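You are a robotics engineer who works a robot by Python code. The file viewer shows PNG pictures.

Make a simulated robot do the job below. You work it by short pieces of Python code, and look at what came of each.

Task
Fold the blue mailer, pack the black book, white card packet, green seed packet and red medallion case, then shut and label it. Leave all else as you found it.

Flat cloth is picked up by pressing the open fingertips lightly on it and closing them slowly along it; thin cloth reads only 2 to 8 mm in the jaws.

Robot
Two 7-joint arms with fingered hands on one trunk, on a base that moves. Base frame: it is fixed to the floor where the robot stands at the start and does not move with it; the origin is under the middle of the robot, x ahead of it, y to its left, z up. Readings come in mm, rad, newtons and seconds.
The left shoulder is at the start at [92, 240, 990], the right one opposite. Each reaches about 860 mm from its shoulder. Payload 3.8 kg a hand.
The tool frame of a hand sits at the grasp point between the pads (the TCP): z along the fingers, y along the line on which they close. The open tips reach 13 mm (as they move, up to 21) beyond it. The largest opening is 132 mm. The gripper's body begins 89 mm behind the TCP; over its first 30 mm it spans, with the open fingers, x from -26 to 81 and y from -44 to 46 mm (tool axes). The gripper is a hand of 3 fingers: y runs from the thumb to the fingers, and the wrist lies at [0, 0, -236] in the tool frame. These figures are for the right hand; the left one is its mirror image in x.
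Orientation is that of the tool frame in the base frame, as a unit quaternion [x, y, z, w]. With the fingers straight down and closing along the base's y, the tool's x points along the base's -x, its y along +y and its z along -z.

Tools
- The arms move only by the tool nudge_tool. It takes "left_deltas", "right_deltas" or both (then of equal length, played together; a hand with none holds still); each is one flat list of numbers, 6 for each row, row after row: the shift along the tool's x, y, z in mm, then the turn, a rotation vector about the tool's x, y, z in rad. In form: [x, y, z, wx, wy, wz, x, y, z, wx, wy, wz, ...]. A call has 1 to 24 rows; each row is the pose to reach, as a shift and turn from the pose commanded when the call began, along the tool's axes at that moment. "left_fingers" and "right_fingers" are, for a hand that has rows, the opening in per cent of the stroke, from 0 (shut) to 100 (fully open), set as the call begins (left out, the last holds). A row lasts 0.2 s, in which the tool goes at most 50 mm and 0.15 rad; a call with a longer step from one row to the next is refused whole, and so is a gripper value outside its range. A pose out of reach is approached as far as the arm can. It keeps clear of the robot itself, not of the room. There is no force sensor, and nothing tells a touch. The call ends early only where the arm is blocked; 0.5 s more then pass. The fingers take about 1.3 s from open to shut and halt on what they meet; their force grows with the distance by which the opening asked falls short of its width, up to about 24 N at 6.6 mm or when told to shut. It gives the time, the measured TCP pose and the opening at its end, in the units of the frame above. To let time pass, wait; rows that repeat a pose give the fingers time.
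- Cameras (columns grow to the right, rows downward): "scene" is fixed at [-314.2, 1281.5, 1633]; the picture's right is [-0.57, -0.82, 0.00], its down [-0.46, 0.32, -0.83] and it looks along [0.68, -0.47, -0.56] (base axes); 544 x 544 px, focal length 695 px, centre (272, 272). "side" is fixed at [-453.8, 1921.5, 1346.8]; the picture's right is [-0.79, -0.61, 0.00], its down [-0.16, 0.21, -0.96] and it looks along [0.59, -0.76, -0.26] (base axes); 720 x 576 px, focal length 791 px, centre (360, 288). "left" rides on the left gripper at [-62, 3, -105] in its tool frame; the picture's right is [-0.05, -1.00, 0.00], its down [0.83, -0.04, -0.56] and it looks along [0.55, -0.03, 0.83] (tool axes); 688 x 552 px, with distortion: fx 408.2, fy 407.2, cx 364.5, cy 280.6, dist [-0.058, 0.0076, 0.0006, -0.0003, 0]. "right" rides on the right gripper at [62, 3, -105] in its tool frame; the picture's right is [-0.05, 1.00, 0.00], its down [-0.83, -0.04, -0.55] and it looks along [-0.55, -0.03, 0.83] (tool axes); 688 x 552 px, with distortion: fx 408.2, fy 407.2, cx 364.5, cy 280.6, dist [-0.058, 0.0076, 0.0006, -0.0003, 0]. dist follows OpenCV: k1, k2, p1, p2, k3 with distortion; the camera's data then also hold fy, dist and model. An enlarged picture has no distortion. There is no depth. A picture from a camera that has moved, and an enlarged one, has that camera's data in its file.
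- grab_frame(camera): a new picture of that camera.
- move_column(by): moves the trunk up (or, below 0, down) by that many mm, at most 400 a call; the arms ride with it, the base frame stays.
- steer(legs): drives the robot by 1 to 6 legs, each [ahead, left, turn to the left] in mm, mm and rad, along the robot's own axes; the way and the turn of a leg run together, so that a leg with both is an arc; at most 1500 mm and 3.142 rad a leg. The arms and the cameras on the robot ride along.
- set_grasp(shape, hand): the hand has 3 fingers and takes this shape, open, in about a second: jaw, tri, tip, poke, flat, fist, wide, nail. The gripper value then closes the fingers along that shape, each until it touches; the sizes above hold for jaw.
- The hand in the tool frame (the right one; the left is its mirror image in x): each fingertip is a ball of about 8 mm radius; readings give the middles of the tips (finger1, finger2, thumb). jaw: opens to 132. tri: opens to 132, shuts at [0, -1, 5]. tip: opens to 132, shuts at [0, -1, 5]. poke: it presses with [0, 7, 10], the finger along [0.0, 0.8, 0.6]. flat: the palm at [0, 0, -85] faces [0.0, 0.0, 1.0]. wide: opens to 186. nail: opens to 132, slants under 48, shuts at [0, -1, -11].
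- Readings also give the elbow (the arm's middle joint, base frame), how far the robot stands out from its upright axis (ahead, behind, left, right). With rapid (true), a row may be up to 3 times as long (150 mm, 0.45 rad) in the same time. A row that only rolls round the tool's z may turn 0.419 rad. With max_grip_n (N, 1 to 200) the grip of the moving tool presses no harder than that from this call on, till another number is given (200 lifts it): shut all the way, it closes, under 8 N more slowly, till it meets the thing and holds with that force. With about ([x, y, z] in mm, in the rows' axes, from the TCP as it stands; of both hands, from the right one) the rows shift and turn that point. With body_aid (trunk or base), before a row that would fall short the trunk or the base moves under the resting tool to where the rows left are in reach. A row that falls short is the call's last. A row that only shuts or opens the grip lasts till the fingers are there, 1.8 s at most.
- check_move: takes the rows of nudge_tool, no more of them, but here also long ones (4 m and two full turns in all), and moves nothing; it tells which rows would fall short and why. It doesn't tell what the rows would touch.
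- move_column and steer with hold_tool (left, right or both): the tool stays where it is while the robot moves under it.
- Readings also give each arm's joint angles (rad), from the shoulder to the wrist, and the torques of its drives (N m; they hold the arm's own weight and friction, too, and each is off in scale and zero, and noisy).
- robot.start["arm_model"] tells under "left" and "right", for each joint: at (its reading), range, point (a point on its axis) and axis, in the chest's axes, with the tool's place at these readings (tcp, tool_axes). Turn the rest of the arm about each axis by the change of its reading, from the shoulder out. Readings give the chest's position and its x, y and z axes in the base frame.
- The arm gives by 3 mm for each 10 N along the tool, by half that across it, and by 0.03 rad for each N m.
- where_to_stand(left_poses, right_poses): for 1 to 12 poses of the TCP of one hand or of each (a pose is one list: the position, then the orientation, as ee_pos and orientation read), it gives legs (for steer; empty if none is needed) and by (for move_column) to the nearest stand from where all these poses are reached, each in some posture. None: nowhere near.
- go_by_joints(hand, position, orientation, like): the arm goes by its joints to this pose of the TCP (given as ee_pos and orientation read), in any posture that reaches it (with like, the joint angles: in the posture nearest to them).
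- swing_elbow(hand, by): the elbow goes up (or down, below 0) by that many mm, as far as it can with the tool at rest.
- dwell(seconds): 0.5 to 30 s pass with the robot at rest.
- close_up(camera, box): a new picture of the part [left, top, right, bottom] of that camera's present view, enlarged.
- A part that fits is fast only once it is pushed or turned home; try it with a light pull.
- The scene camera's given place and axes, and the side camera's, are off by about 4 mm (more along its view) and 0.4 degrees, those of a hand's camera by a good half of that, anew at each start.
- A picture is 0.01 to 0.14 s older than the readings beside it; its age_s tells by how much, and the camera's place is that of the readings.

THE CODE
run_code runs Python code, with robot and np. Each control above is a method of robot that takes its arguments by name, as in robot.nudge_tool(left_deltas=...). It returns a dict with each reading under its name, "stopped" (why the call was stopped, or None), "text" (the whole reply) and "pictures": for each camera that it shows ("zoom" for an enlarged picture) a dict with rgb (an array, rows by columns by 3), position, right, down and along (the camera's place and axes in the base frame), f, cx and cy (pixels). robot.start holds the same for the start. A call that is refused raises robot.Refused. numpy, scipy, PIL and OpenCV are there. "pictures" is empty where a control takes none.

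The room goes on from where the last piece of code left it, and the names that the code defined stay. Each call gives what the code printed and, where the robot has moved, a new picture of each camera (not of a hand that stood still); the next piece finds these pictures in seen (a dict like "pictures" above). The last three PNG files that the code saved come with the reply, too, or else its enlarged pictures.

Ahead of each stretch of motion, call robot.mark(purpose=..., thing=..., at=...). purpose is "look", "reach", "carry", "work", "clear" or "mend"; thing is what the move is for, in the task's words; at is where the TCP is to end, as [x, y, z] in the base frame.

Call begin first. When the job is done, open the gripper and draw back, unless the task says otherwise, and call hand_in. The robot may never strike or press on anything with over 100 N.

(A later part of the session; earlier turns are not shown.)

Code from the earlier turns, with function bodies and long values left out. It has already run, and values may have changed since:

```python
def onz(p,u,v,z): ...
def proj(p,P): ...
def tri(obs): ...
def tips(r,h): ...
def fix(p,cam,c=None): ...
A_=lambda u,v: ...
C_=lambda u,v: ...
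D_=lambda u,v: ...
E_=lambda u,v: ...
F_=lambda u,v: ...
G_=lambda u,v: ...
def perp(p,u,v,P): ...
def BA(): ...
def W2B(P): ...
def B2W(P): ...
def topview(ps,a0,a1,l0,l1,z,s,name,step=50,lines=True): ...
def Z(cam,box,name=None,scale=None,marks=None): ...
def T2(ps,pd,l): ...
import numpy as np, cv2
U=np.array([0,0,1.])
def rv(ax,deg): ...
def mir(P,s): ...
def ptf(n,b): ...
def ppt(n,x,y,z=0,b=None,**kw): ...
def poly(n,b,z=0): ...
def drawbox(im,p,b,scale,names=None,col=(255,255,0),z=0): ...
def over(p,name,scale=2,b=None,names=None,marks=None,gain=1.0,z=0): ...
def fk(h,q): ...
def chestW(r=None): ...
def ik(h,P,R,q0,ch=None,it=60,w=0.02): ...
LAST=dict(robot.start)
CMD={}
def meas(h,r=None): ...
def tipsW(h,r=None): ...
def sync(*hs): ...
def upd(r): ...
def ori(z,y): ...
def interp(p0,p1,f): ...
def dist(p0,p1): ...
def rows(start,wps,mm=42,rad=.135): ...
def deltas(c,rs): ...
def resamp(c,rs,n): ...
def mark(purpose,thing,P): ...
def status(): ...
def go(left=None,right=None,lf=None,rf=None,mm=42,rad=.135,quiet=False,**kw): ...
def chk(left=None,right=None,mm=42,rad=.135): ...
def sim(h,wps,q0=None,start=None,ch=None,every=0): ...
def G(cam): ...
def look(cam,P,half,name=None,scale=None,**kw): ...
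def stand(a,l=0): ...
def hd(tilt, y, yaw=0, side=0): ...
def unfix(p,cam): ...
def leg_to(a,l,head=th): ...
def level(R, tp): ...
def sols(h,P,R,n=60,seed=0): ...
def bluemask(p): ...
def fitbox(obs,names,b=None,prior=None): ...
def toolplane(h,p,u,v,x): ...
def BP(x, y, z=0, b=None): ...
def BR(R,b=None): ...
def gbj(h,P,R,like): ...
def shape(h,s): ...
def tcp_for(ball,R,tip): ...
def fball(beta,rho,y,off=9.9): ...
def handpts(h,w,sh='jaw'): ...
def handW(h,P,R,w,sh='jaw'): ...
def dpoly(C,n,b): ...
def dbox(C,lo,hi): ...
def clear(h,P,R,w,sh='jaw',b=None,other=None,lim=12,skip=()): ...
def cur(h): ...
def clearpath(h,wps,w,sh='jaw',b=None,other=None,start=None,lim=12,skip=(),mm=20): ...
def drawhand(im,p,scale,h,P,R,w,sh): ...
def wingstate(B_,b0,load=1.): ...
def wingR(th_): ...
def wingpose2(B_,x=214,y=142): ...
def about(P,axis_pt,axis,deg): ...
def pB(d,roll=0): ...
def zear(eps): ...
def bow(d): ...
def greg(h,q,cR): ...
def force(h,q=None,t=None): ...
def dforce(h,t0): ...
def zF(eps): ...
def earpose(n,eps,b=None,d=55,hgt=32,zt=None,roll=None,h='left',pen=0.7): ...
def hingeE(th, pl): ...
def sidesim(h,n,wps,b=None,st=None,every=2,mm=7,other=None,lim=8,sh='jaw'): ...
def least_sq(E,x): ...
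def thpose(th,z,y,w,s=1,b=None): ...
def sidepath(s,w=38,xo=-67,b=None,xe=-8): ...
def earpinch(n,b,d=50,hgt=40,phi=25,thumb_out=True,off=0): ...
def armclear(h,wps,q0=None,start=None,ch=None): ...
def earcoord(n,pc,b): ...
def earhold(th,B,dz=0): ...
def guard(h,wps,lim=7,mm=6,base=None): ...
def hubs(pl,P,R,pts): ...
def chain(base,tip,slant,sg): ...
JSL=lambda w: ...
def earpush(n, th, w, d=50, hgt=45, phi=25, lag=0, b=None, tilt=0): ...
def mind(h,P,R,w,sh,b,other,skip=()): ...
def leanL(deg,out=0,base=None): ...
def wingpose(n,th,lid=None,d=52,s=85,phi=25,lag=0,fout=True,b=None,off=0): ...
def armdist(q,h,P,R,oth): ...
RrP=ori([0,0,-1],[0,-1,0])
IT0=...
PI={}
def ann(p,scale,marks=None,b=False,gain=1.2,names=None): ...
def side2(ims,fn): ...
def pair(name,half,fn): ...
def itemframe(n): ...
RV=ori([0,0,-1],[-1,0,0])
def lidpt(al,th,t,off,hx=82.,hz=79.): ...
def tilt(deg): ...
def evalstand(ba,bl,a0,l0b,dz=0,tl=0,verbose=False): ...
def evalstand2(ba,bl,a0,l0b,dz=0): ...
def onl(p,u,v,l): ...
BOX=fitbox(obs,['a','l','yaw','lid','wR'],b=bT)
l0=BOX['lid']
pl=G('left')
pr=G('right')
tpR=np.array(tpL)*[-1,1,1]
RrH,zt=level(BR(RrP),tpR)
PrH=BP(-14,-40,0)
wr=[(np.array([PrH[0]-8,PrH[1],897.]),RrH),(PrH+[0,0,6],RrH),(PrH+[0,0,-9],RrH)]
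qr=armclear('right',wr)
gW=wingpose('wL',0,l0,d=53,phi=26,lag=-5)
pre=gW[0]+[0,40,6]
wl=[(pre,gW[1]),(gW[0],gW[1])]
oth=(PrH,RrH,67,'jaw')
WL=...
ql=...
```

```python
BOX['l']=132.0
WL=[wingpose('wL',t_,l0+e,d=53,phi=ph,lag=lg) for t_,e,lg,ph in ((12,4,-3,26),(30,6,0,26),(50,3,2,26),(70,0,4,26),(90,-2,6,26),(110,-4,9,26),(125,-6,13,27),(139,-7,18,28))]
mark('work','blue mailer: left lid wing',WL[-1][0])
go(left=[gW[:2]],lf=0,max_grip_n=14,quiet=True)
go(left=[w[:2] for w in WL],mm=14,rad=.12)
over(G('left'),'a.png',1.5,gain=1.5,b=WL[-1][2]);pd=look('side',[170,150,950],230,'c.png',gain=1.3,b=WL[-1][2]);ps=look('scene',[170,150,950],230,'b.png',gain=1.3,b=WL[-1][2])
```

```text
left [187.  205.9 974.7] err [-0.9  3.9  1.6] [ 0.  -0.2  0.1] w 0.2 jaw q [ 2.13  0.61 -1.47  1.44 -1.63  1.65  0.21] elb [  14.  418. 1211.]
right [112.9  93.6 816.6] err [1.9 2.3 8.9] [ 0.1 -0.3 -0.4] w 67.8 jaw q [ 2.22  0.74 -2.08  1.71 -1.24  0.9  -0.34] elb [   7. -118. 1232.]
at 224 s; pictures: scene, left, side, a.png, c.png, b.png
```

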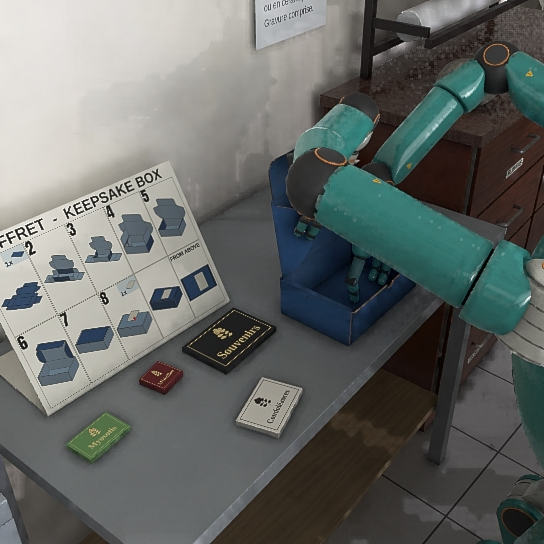

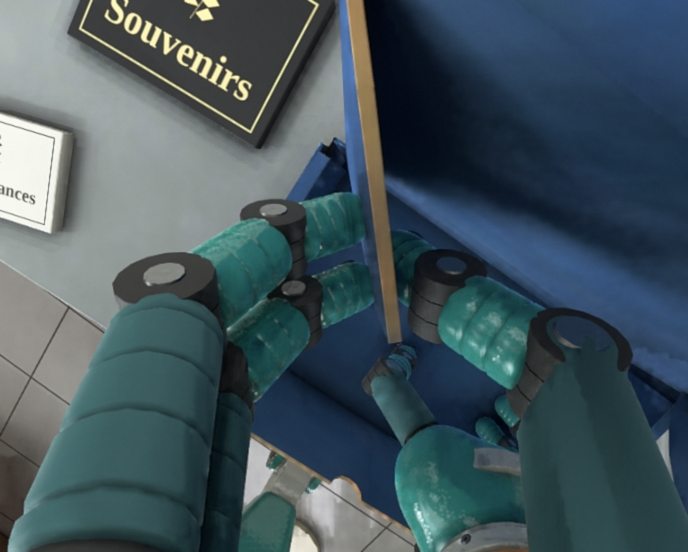

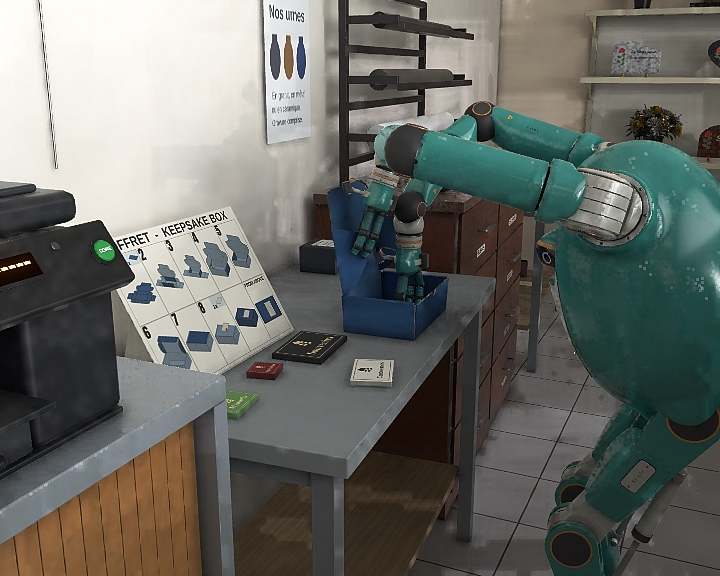

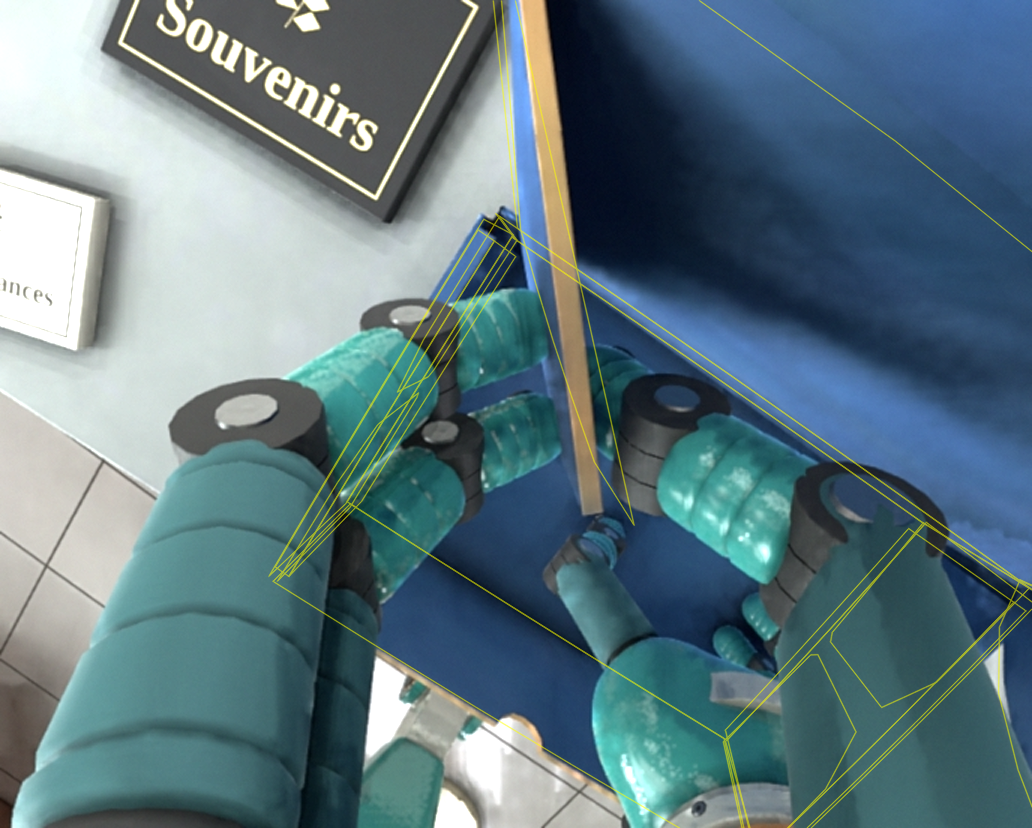

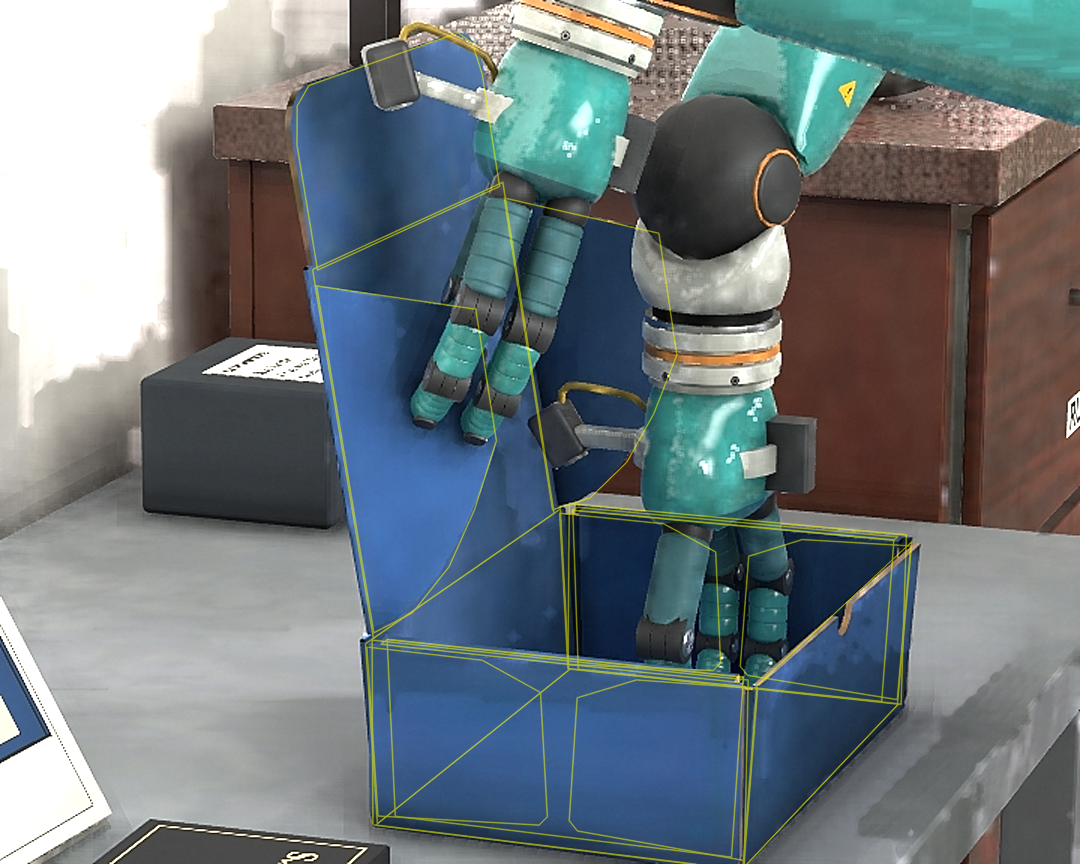

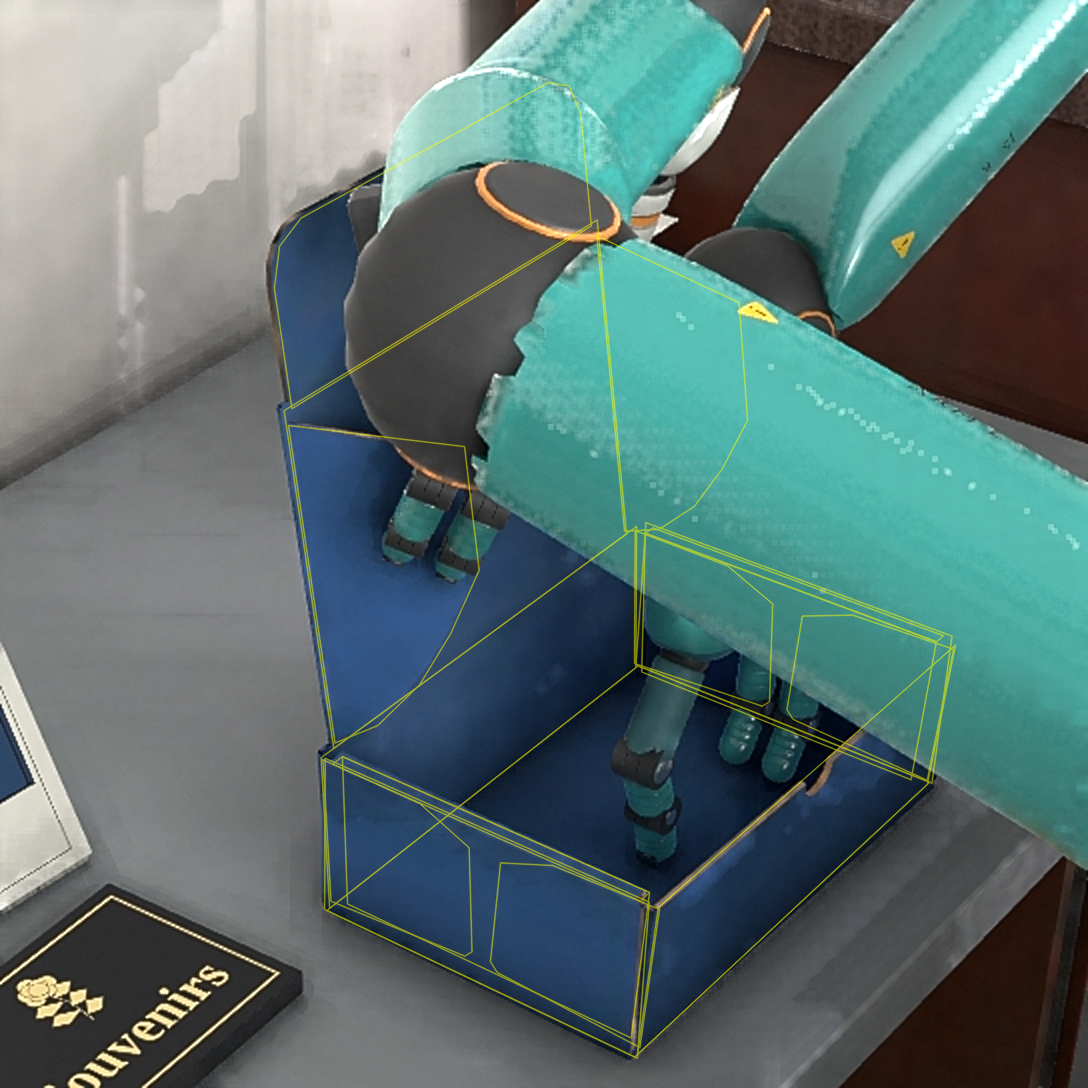

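```python
pl=G('left')
obs=[(ps,2,279,404,'lid',(311.7,112.3,0)),(pd,1.5,306,268,'lid',(311.7,112.3,0)),(pl,1.5,591,512,'wL',(280.7,181,0)),(pd,1.5,363,638,'B',(156.7,121,0)),(ps,2,322,750,'B',(156.7,121,0)),(pl,1.5,503,209,'B',(156.7,121,0))]
bb=fitbox(obs,['B','lid','wL'],b=WL[-1][2])
T=tipsW('left');R_,t_=ptf('lid',bb);Q=(T-t_)@R_;m=(Q[0]+Q[1])/4+Q[2]/2;print('angle',np.degrees(np.arctan2(m[2],(m[1]-111))), 'd',np.hypot(m[2],m[1]-111))
print(clear('left',*meas('left'),3,'jaw',bb,cur('right'),lim=15,skip=('wL',)))
```

```text
{'B': 85.0, 'lid': -5.2, 'wL': 132.5} res [2.1 0.9 1.2 2.4 3.3 1.4]
angle 133.96254810848527 d 52.43829769949818
['other wrist:dbox 18']
at 224 s; pictures: none, as the robot has not moved
```

```python
W3=[wingpose('wL',t_,l0+e,d=53,phi=ph,lag=lg) for t_,e,lg,ph in ((143,-7,20.5,28),(125,-5,13,27),(108,-2,8,26),(90,0,4,26))]
print(clear('left',W3[0][0]+[-1,4,1.5],W3[0][1],3,'jaw',bb,cur('right'),lim=15,skip=('wL',)))
mark('work','blue mailer: left lid wing',W3[-1][0])
go(left=[w[:2] for w in W3],mm=16,rad=.12)
over(G('left'),'a.png',1.5,gain=1.5,b=W3[-1][2]);pd=look('side',[170,150,950],230,'c.png',gain=1.3,b=W3[-1][2])
```

```text
['other wrist:dbox 15']
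left [159.1 244.3 971.7] err [0.8 1.2 1. ] [-0.2 -0.  -0.4] w 0.2 jaw q [ 2.05  0.98 -1.42  1.93 -1.75  1.37 -0.2 ] elb [ -18.  538. 1209.]
right [112.7  93.5 816.6] err [1.8 2.2 8.9] [-0.5 -0.2 -0. ] w 66.9 jaw q [ 2.23  0.73 -2.09  1.71 -1.24  0.91 -0.34] elb [   5. -117. 1229.]
at 226 s; pictures: scene, left, side, a.png, c.png
```

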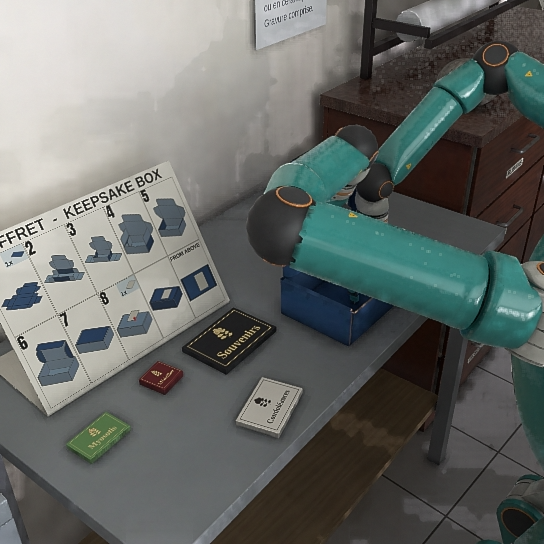

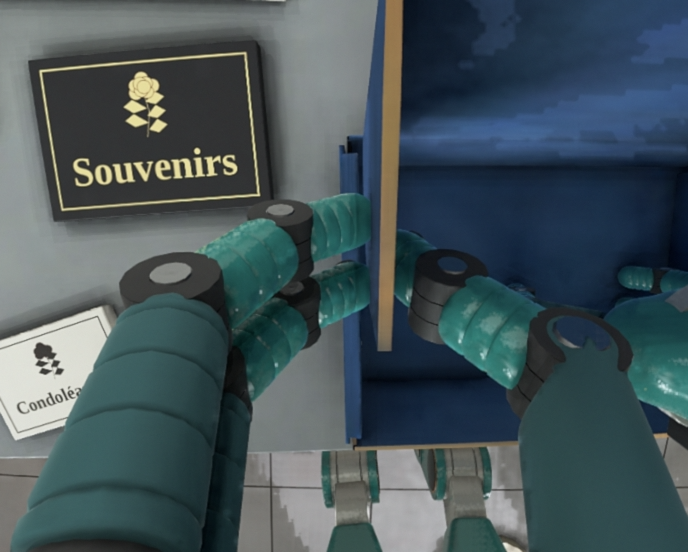

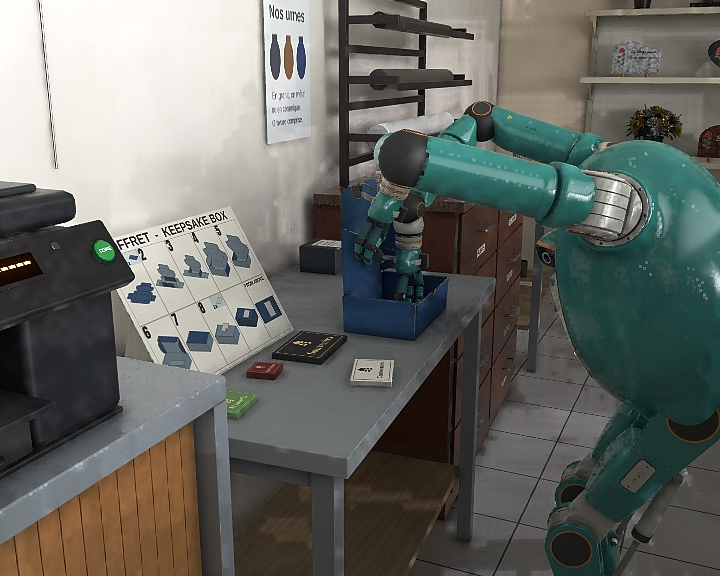

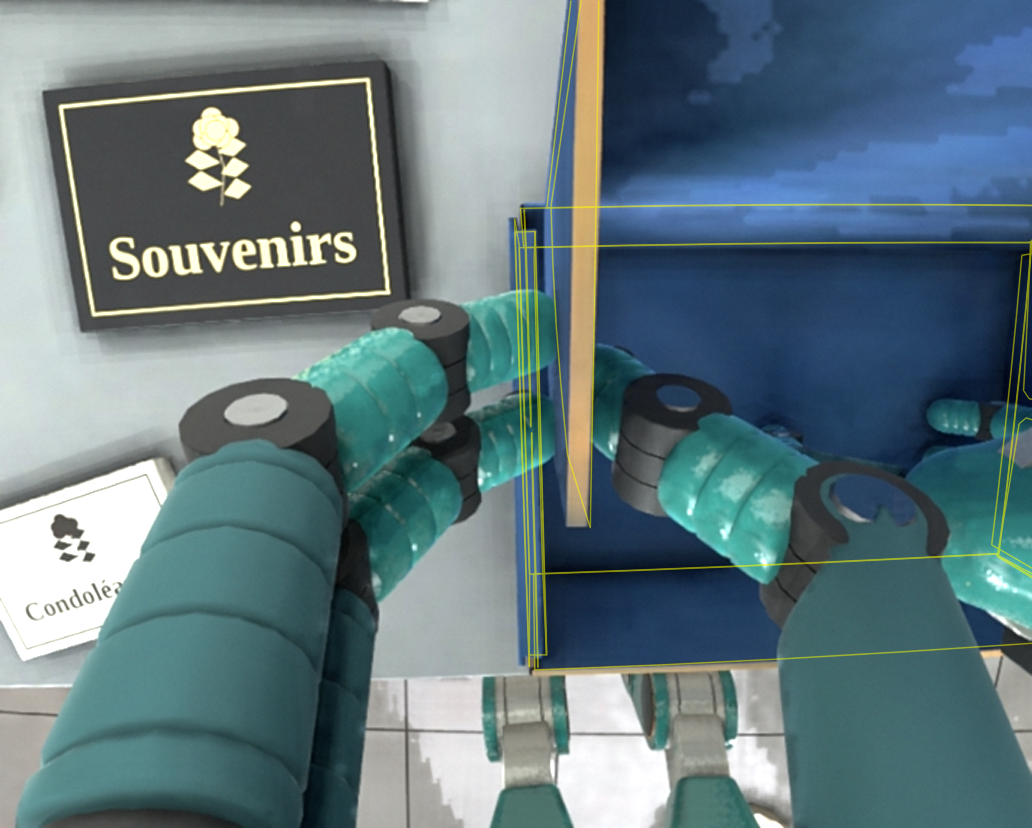

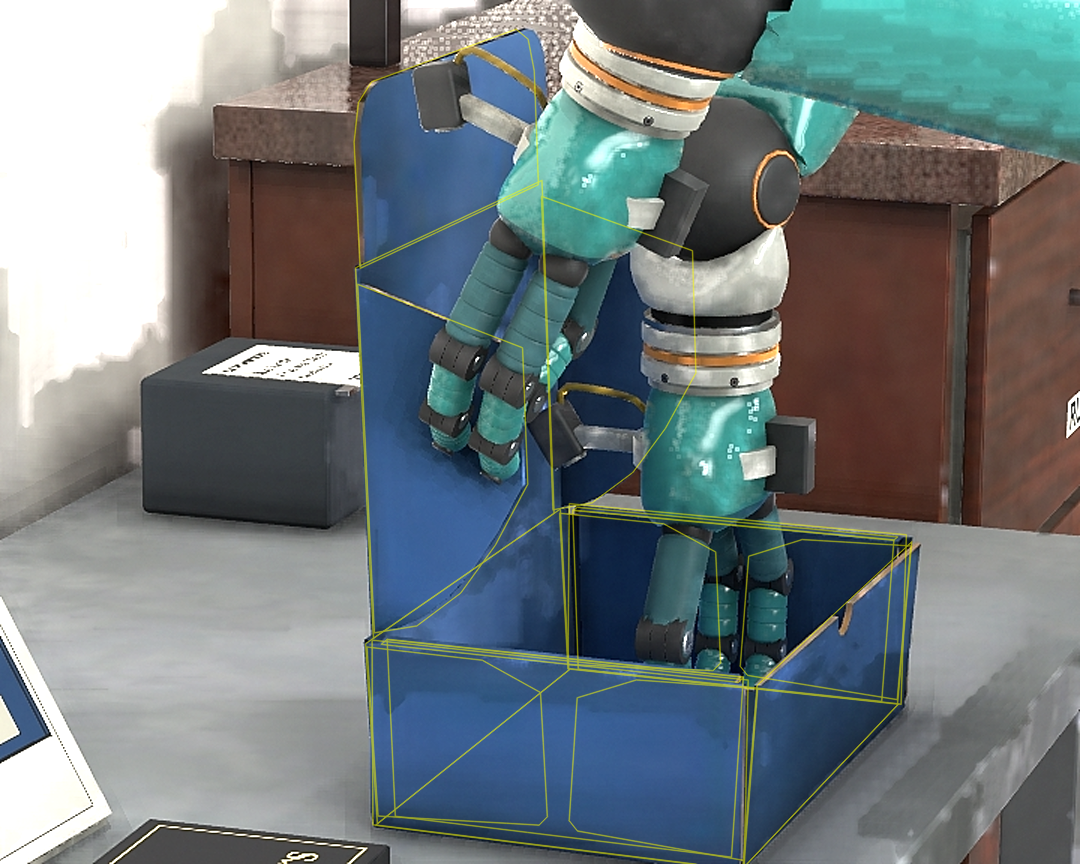

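```python
pl=G('left')
print([B2W(onz(pl,u/1.5,v/1.5,813)).round(1) for u,v in ((44,91),(387,61),(82,331))],[B2W(onz(pl,u/1.5,v/1.5,813)).round(1) for u,v in ((59,104),(371,77),(92,315))])
p1,p2=PI['book']
for (u1,v1),(u2,v2),(u3,v3) in (((128,468),(958,340),(59,104)),((433,232),(1126,210),(371,77)),((377,597),(1229,372),(92,315))):
    X,r=tri([(p1,u1/1.5,v1/1.5),(p2,u2-816,v2),(pl,u3/1.5,v3/1.5)]);print(B2W(X).round(1),r, B2W(tri([(p1,u1/1.5,v1/1.5),(p2,u2-816,v2)])[0]).round(1))
BOX.update(wL=88.,B=86.,lid=1.)
RBk=ori([-.16,.78,-.6],[0,-.6,-.78])
Pr,Rr=meas('right')
wr=[(np.array([Pr[0],Pr[1],828.]),RrH),(np.array([95,93,902.]),RrH),(np.array([60,30,920.]),RrH),(np.array([90,-60,925.]),interp((Pr,RrH),(Pr,RBk),.55)[1]),(np.array([200,-45,900.]),RBk)]
clearpath('right',wr,50,lim=14,skip=('base',),start=(Pr,Rr));qr=armclear('right',wr)
c,an,wa,wl_=itemframe('book');Rg=rv(U,an)@RV
P0,R0=CMD['left']
wl=[(P0+[-32,0,8],R0),(np.array([105,290,965.]),interp((P0,R0),(P0,Rg),.35)[1]),(np.array([175,375,915.]),interp((P0,R0),(P0,Rg),.9)[1]),(np.r_[c[0]+1,c[1],860],Rg)]
clearpath('left',wl[:2],29,lim=12);clearpath('left',wl[2:],116,lim=14,start=wl[1]);ql=armclear('left',wl)
```

```text
[array([276.5, 457.8, 813. ]), array([281.9, 308.3, 813. ]), array([173. , 454.2, 813. ])] [array([270.8, 451.7, 813. ]), array([275.6, 315.4, 813. ]), array([180. , 448.5, 813. ])]
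[269.9 450.4 813.8] [0.6, 0.6, 0.7] [270.6 449.  812.6]
[275.1 315.2 812.7] [0.2, 0.4, 0.6] [274.8 315.3 812.7]
[179.7 447.5 813.9] [0.3, 0.5, 0.3] [180.  446.8 813.5]
   [113.  94. 828.] ['IR:f1p 14', 'table:thT 13']
arm-cabinet (np.float64(56.0), array([200., -45., 900.]), array([ -47., -268., 1123.])) worst 0.0 margins [0.65 1.05 0.52 0.47 1.6  0.64 1.33] q [ 1.67  1.13 -1.54  1.02 -0.4   1.37 -1.67]
   [142. 243. 975.] ['wL:f1T 10']
   [126. 243. 979.] ['wL:f1T 10']
   [112. 298. 960.] ['wL:thm -8']
   [119. 307. 955.] ['wL:thm -3']
   [126. 316. 950.] ['wL:thm 10']
arm-cabinet (np.float64(560.0), array([126., 243., 979.]), array([ -25.,  543., 1221.])) worst 0.0 margins [0.89 1.36 1.01 0.46 1.13 0.55 2.22] q [ 1.87  0.96 -1.56  1.28 -1.4   1.35  0.75]
at 226 s; pictures: none, as the robot has not moved
```

```python
cB=np.array([227.,381.5]);Rg=rv(U,2.4)@RV
f=lambda x:interp((P0,R0),(P0,Rg),x)[1]
wl1=[(P0+[-32,0,8],R0,16),(np.array([105,295,968.]),f(.3),28),(np.array([135,355,945.]),f(.65),28)]
wl2=[(np.array([195,381,905.]),f(.95)),(np.r_[cB,858],Rg,25)]
clearpath('left',wl1,29,lim=12);clearpath('left',wl2,116,lim=14,start=wl1[-1][:2])
mark('clear','blue mailer',wl1[-1][0])
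go(left=[(P0,R0)],lf=22,quiet=True)
go(left=wl1,right=[(*wr[0],20),wr[1],wr[2]],rf=0,quiet=True)
mark('reach','black book',np.r_[cB,814])
go(left=wl2,right=wr[3:],lf=88)
print(LAST['left_fingertips'])
pd=look('side',[170,230,900],260,'c.png',gain=1.3);over(G('left'),'a.png',1.5,gain=1.3,marks=np.array(IT0['book'],float))
```

```text
[142. 243. 975.] ['wL:f1T 10']
   [126. 243. 979.] ['wL:f1T 10']
left [228.9 381.7 856.6] err [ 1.9  0.2 -1.4] [ 0.1  0.1 -0.2] w 115.8 jaw q [ 1.79  0.94 -1.44  1.26 -1.47  1.4   0.74] elb [ -15.  547. 1142.]
right [198.  -43.3 902.5] err [-2.   1.7  2.5] [ 0.  -0.1 -0. ] w 0.0 jaw q [ 1.74  1.13 -1.72  1.02 -0.28  1.34 -1.74] elb [ -44. -263. 1141.]
[[-11.6, 65.9, 5.2], [11.7, 66.8, 5.4], [-0.2, -67.9, 3.5]]
at 233 s; pictures: scene, right, left, side, c.png, a.png
```

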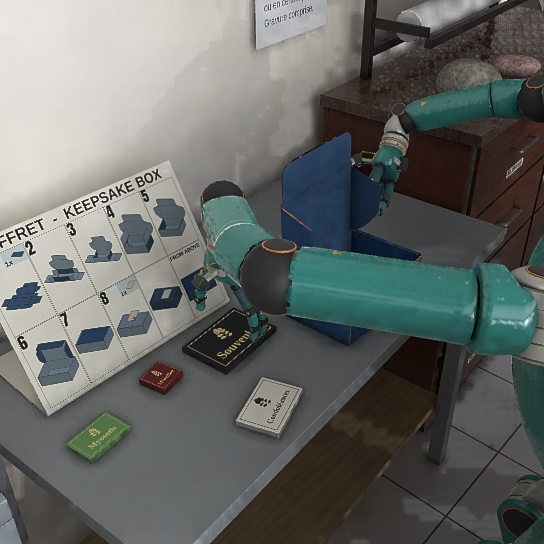

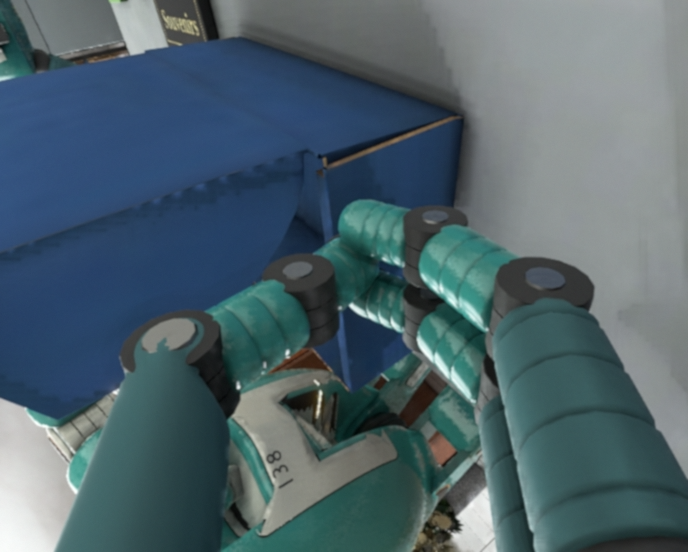

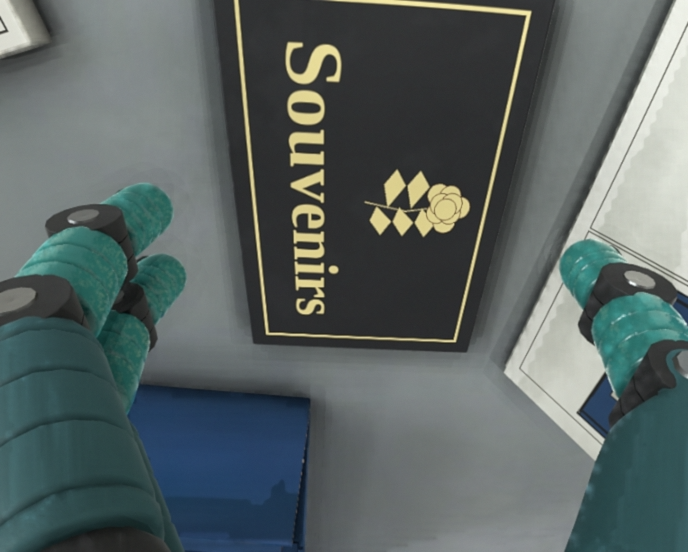

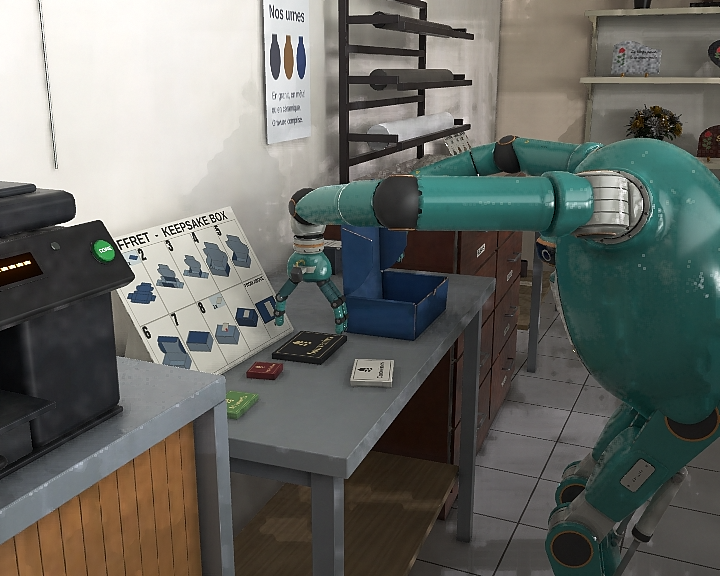

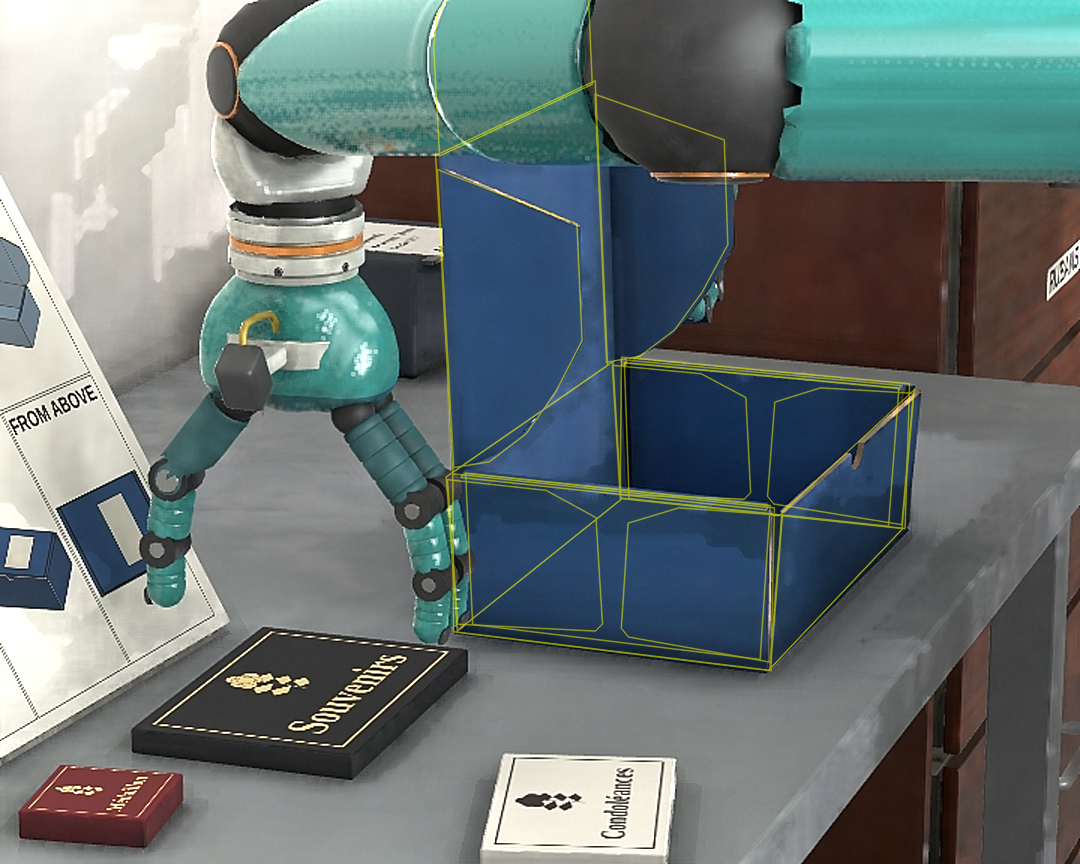

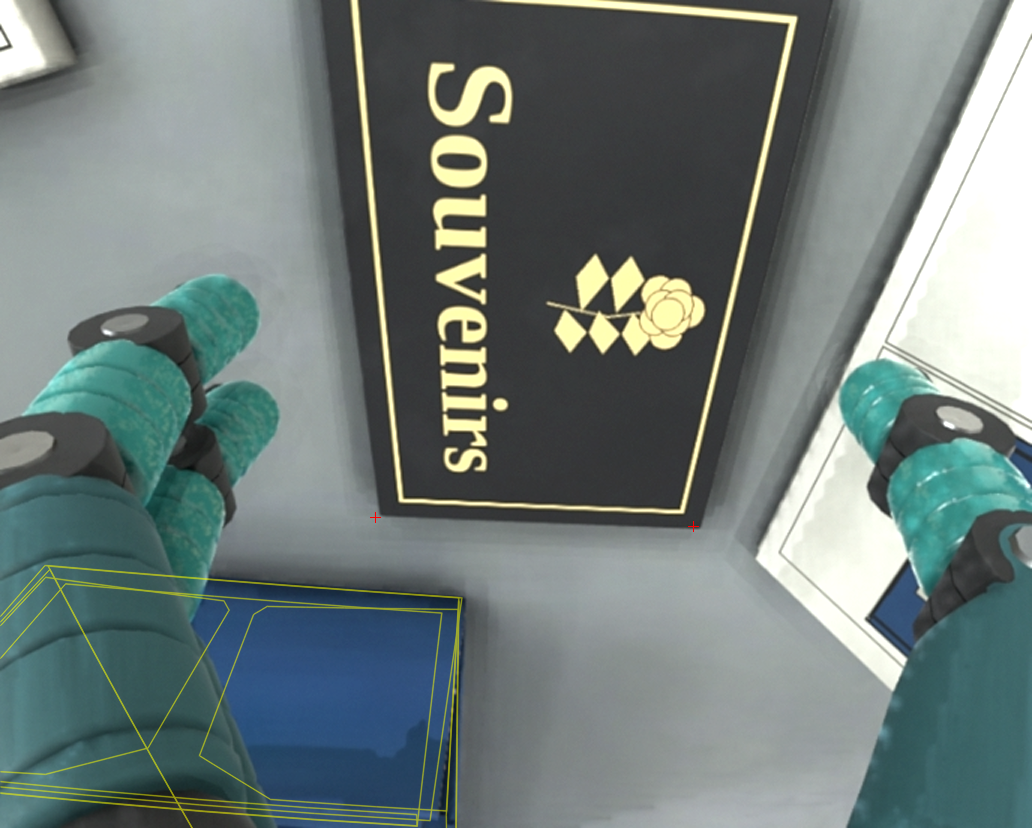

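```python
pl=G('left')
print('book',[B2W(onz(pl,u/1.5,v/1.5,813)).round(1) for u,v in ((380,515),(700,526),(322,5),(830,5))])
print('frame',[B2W(onz(pl,u/1.5,v/1.5,813)).round(1) for u,v in ((401,500),(684,512),(794,20))])
for z in (801,804,807): print('board',z,[B2W(onz(pl,u/1.5,v/1.5,z)).round(1) for u,v in ((756,558),(1008,3))])
p1,p2=PI['book'];print(B2W(tri([(p1,405/1.5,167/1.5),(p2,1068-816,195),(pl,756/1.5,558/1.5)])[0]),tri([(p1,405/1.5,167/1.5),(p2,1068-816,195),(pl,756/1.5,558/1.5)])[1])
print(tipsW('left').round(1))
```

```text
book [array([179.4, 305.2, 813. ]), array([283. , 310.2, 813. ]), array([174.8, 443.2, 813. ]), array([277.2, 453.1, 813. ])]
frame [array([186.5, 312.3, 813. ]), array([276.4, 315.8, 813. ]), array([270.6, 449.6, 813. ])]
board 801 [array([312.6, 285.3, 801. ]), array([321.8, 459.5, 801. ])]
board 804 [array([310.9, 288.3, 804. ]), array([319.8, 459.2, 804. ])]
board 807 [array([309.1, 291.3, 807. ]), array([317.9, 458.9, 807. ])]
[309.18478187 289.55645293 805.83451017] [0.3, 0.7, 0.8]
[[162.6 390.8 851.5]
 [162.6 367.5 851.3]
 [296.7 384.5 853. ]]
at 233 s; pictures: none, as the robot has not moved
```

```python
sync('left')
Rg,zt=level(rv(U,2.5)@RV,np.array([[12,66.3,5.1],[-12,66.3,5.1],[0,-67.5,3.9]]));print(zt)
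Pg=np.array([227.8,381.,801+8.3-zt+.5])
mark('reach','black book',Pg)
go(left=[(Pg+[0,0,12],Rg,18),(Pg,Rg,7)])
print(tipsW('left').round(1),force('left'))
go(left=[(Pg,Rg)],lf=0,max_grip_n=18)
print(tipsW('left').round(1),LAST['left_fingertips'])
pd=look('side',[227,381,830],130,'c.png',gain=1.5,b=False);over(G('left'),'a.png',1.5,gain=1.3,b=False)
```

```text
-4.488892646090539
left [227.7 380.9 814.6] err [-0.1 -0.1  0.3] [-0.1  0.   0.2] w 115.8 jaw q [ 1.72  0.9  -1.46  1.23 -1.5   1.34  0.74] elb [ -12.  544. 1120.]
right [198.5 -43.3 902.5] err [-1.5  1.7  2.5] [ 0.1 -0.1 -0.2] w 0.0 jaw q [ 1.75  1.13 -1.72  1.03 -0.28  1.34 -1.74] elb [ -45. -266. 1143.]
[[161.3 389.4 810. ]
 [161.5 366.1 809.8]
 [295.5 384.4 810.5]] (array([-0.5, -1.6, -0. ]), array([ 0.35, -0.19, -0.04]))
left [227.9 381.  815.1] err [ 0.1 -0.   0.8] [-0.1 -0.2  0.2] w 100.2 jaw q [ 1.72  0.9  -1.46  1.23 -1.5   1.34  0.74] elb [ -12.  544. 1120.]
right [198.4 -43.3 902.5] err [-1.6  1.7  2.5] [ 0.1 -0.1 -0.2] w 0.0 jaw q [ 1.74  1.13 -1.72  1.03 -0.28  1.34 -1.74] elb [ -45. -266. 1143.]
[[170.1 390.8 810.2]
 [171.6 366.7 810.3]
 [288.4 384.4 810.6]] [[-12.6, 57.3, 5.2], [11.6, 56.9, 5.2], [-0.5, -60.6, 4.1]]
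at 236 s; pictures: scene, left, side, c.png, a.png
```

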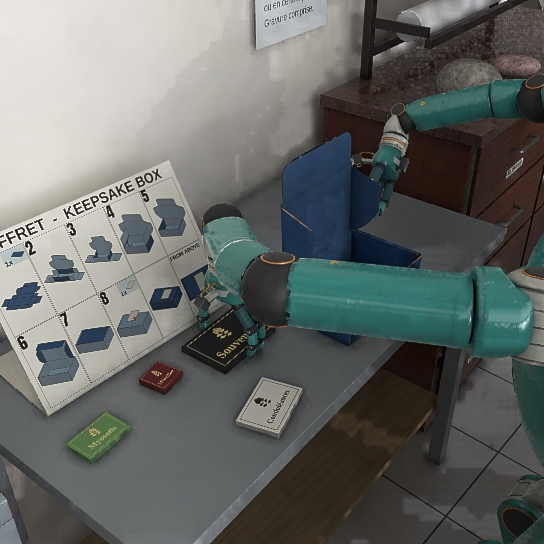

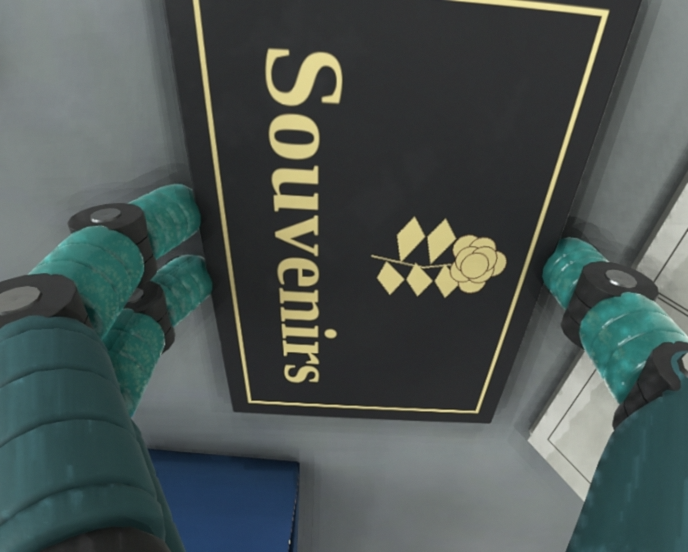

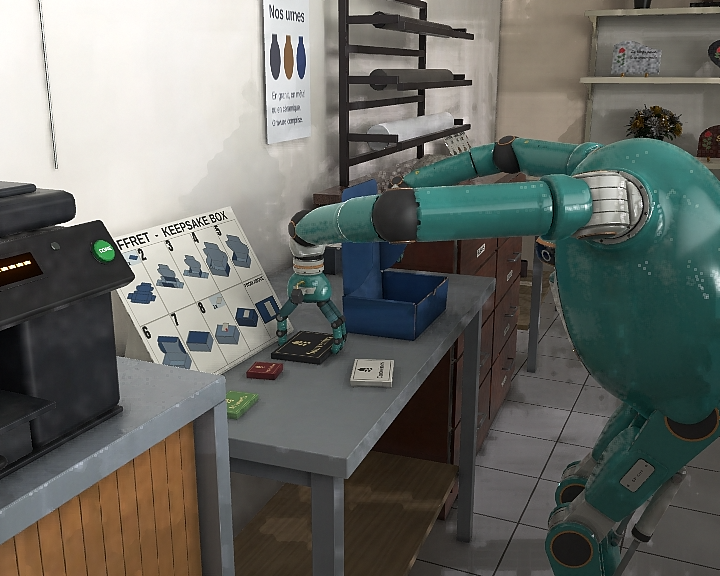

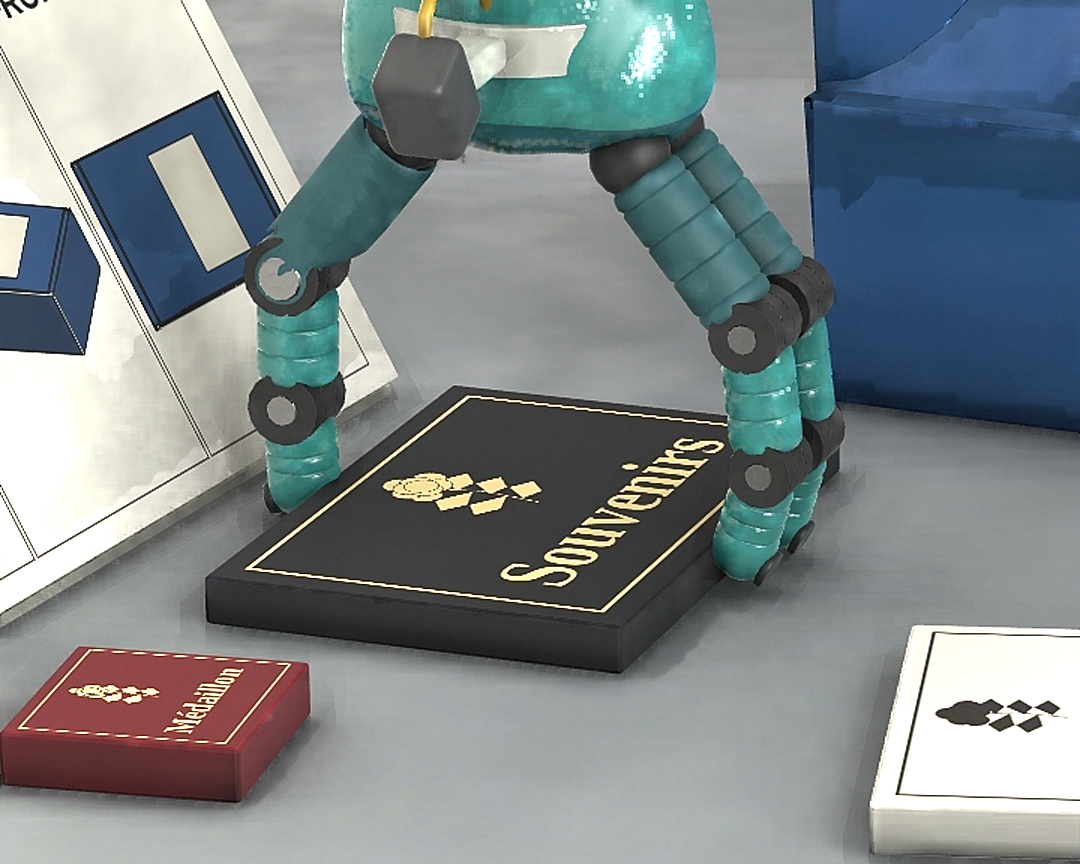

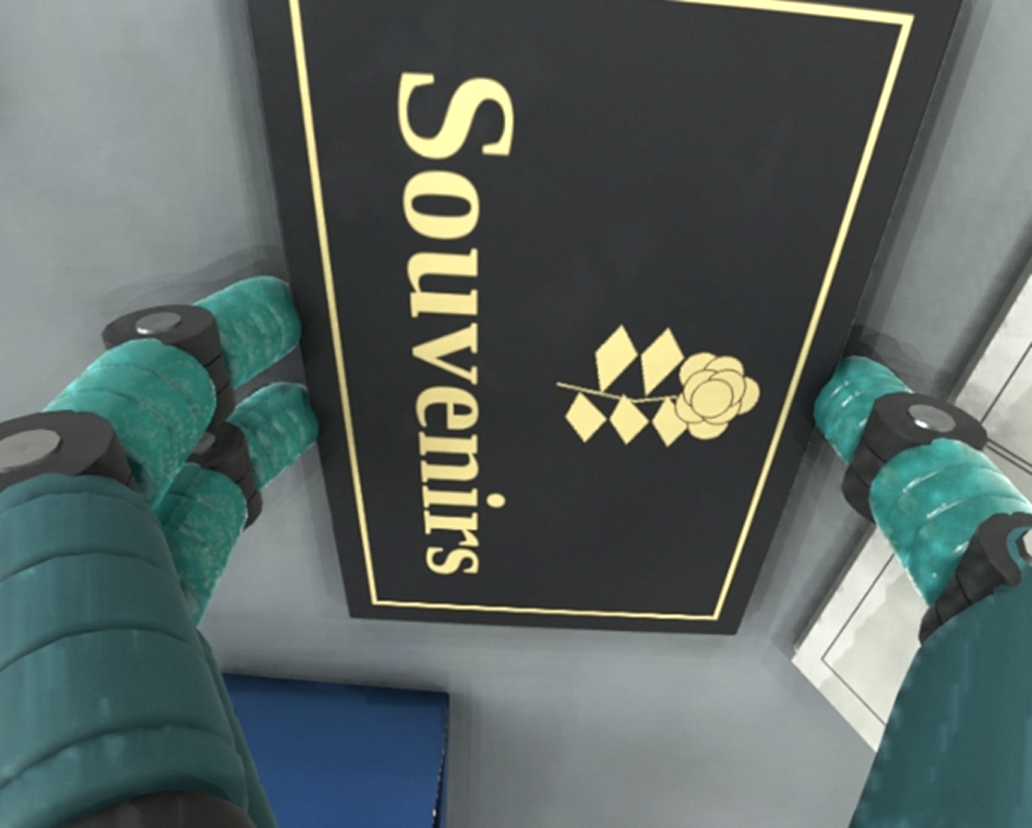

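```python
Rp=rv(U,-2.5)@Rg
hov=np.array([124.3,132.5,903.])
wl=[(Pg+[0,0,8],Rg,8),(Pg+[-12,0,40],Rg,24),(np.array([130,365,905.]),Rg,36),(np.array([65,320,915.]),Rp),(np.array([48,250,915.]),Rp),(np.array([62,175,912.]),Rp),(np.array([100,138,908.]),Rp,32),(hov,Rp,16)]
clearpath('left',wl,101,lim=10,skip=('book','table'),other=cur('right'));armclear('left',wl)
```

```text
arm-cabinet (np.float64(431.0), array([124., 132., 903.]), array([  16.,  408., 1178.])) worst 0.0 margins [0.93 0.95 1.07 0.5  1.37 0.58 1.53] q [ 2.03  0.54 -1.49  1.42 -1.39  1.42  1.29]
at 236 s; pictures: none, as the robot has not moved
```

```python
mark('carry','black book',[124.3,132.5,818])
go(left=wl)
pd=look('side',[125,132,880],170,'c.png',gain=1.5);over(G('left'),'a.png',1.5,gain=1.5)
print(tipsW('left').round(1))
```

```text
left [123.5 131.8 904.8] err [-0.8 -0.7  1.8] [-0.2  0.1 -0.1] w 96.6 jaw q [ 2.    0.54 -1.42  1.42 -1.44  1.48  1.3 ] elb [  17.  409. 1165.]
right [199.2 -44.5 901.1] err [-0.8  0.5  1.1] [ 0.1 -0.1 -0.2] w 0.0 jaw q [ 1.77  1.13 -1.76  1.03 -0.25  1.34 -1.75] elb [ -44. -263. 1142.]
[[ 67.7 144.1 900.4]
 [ 67.2 120.6 899.5]
 [183.4 131.5 900. ]]
at 239 s; pictures: scene, left, side, c.png, a.png
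```

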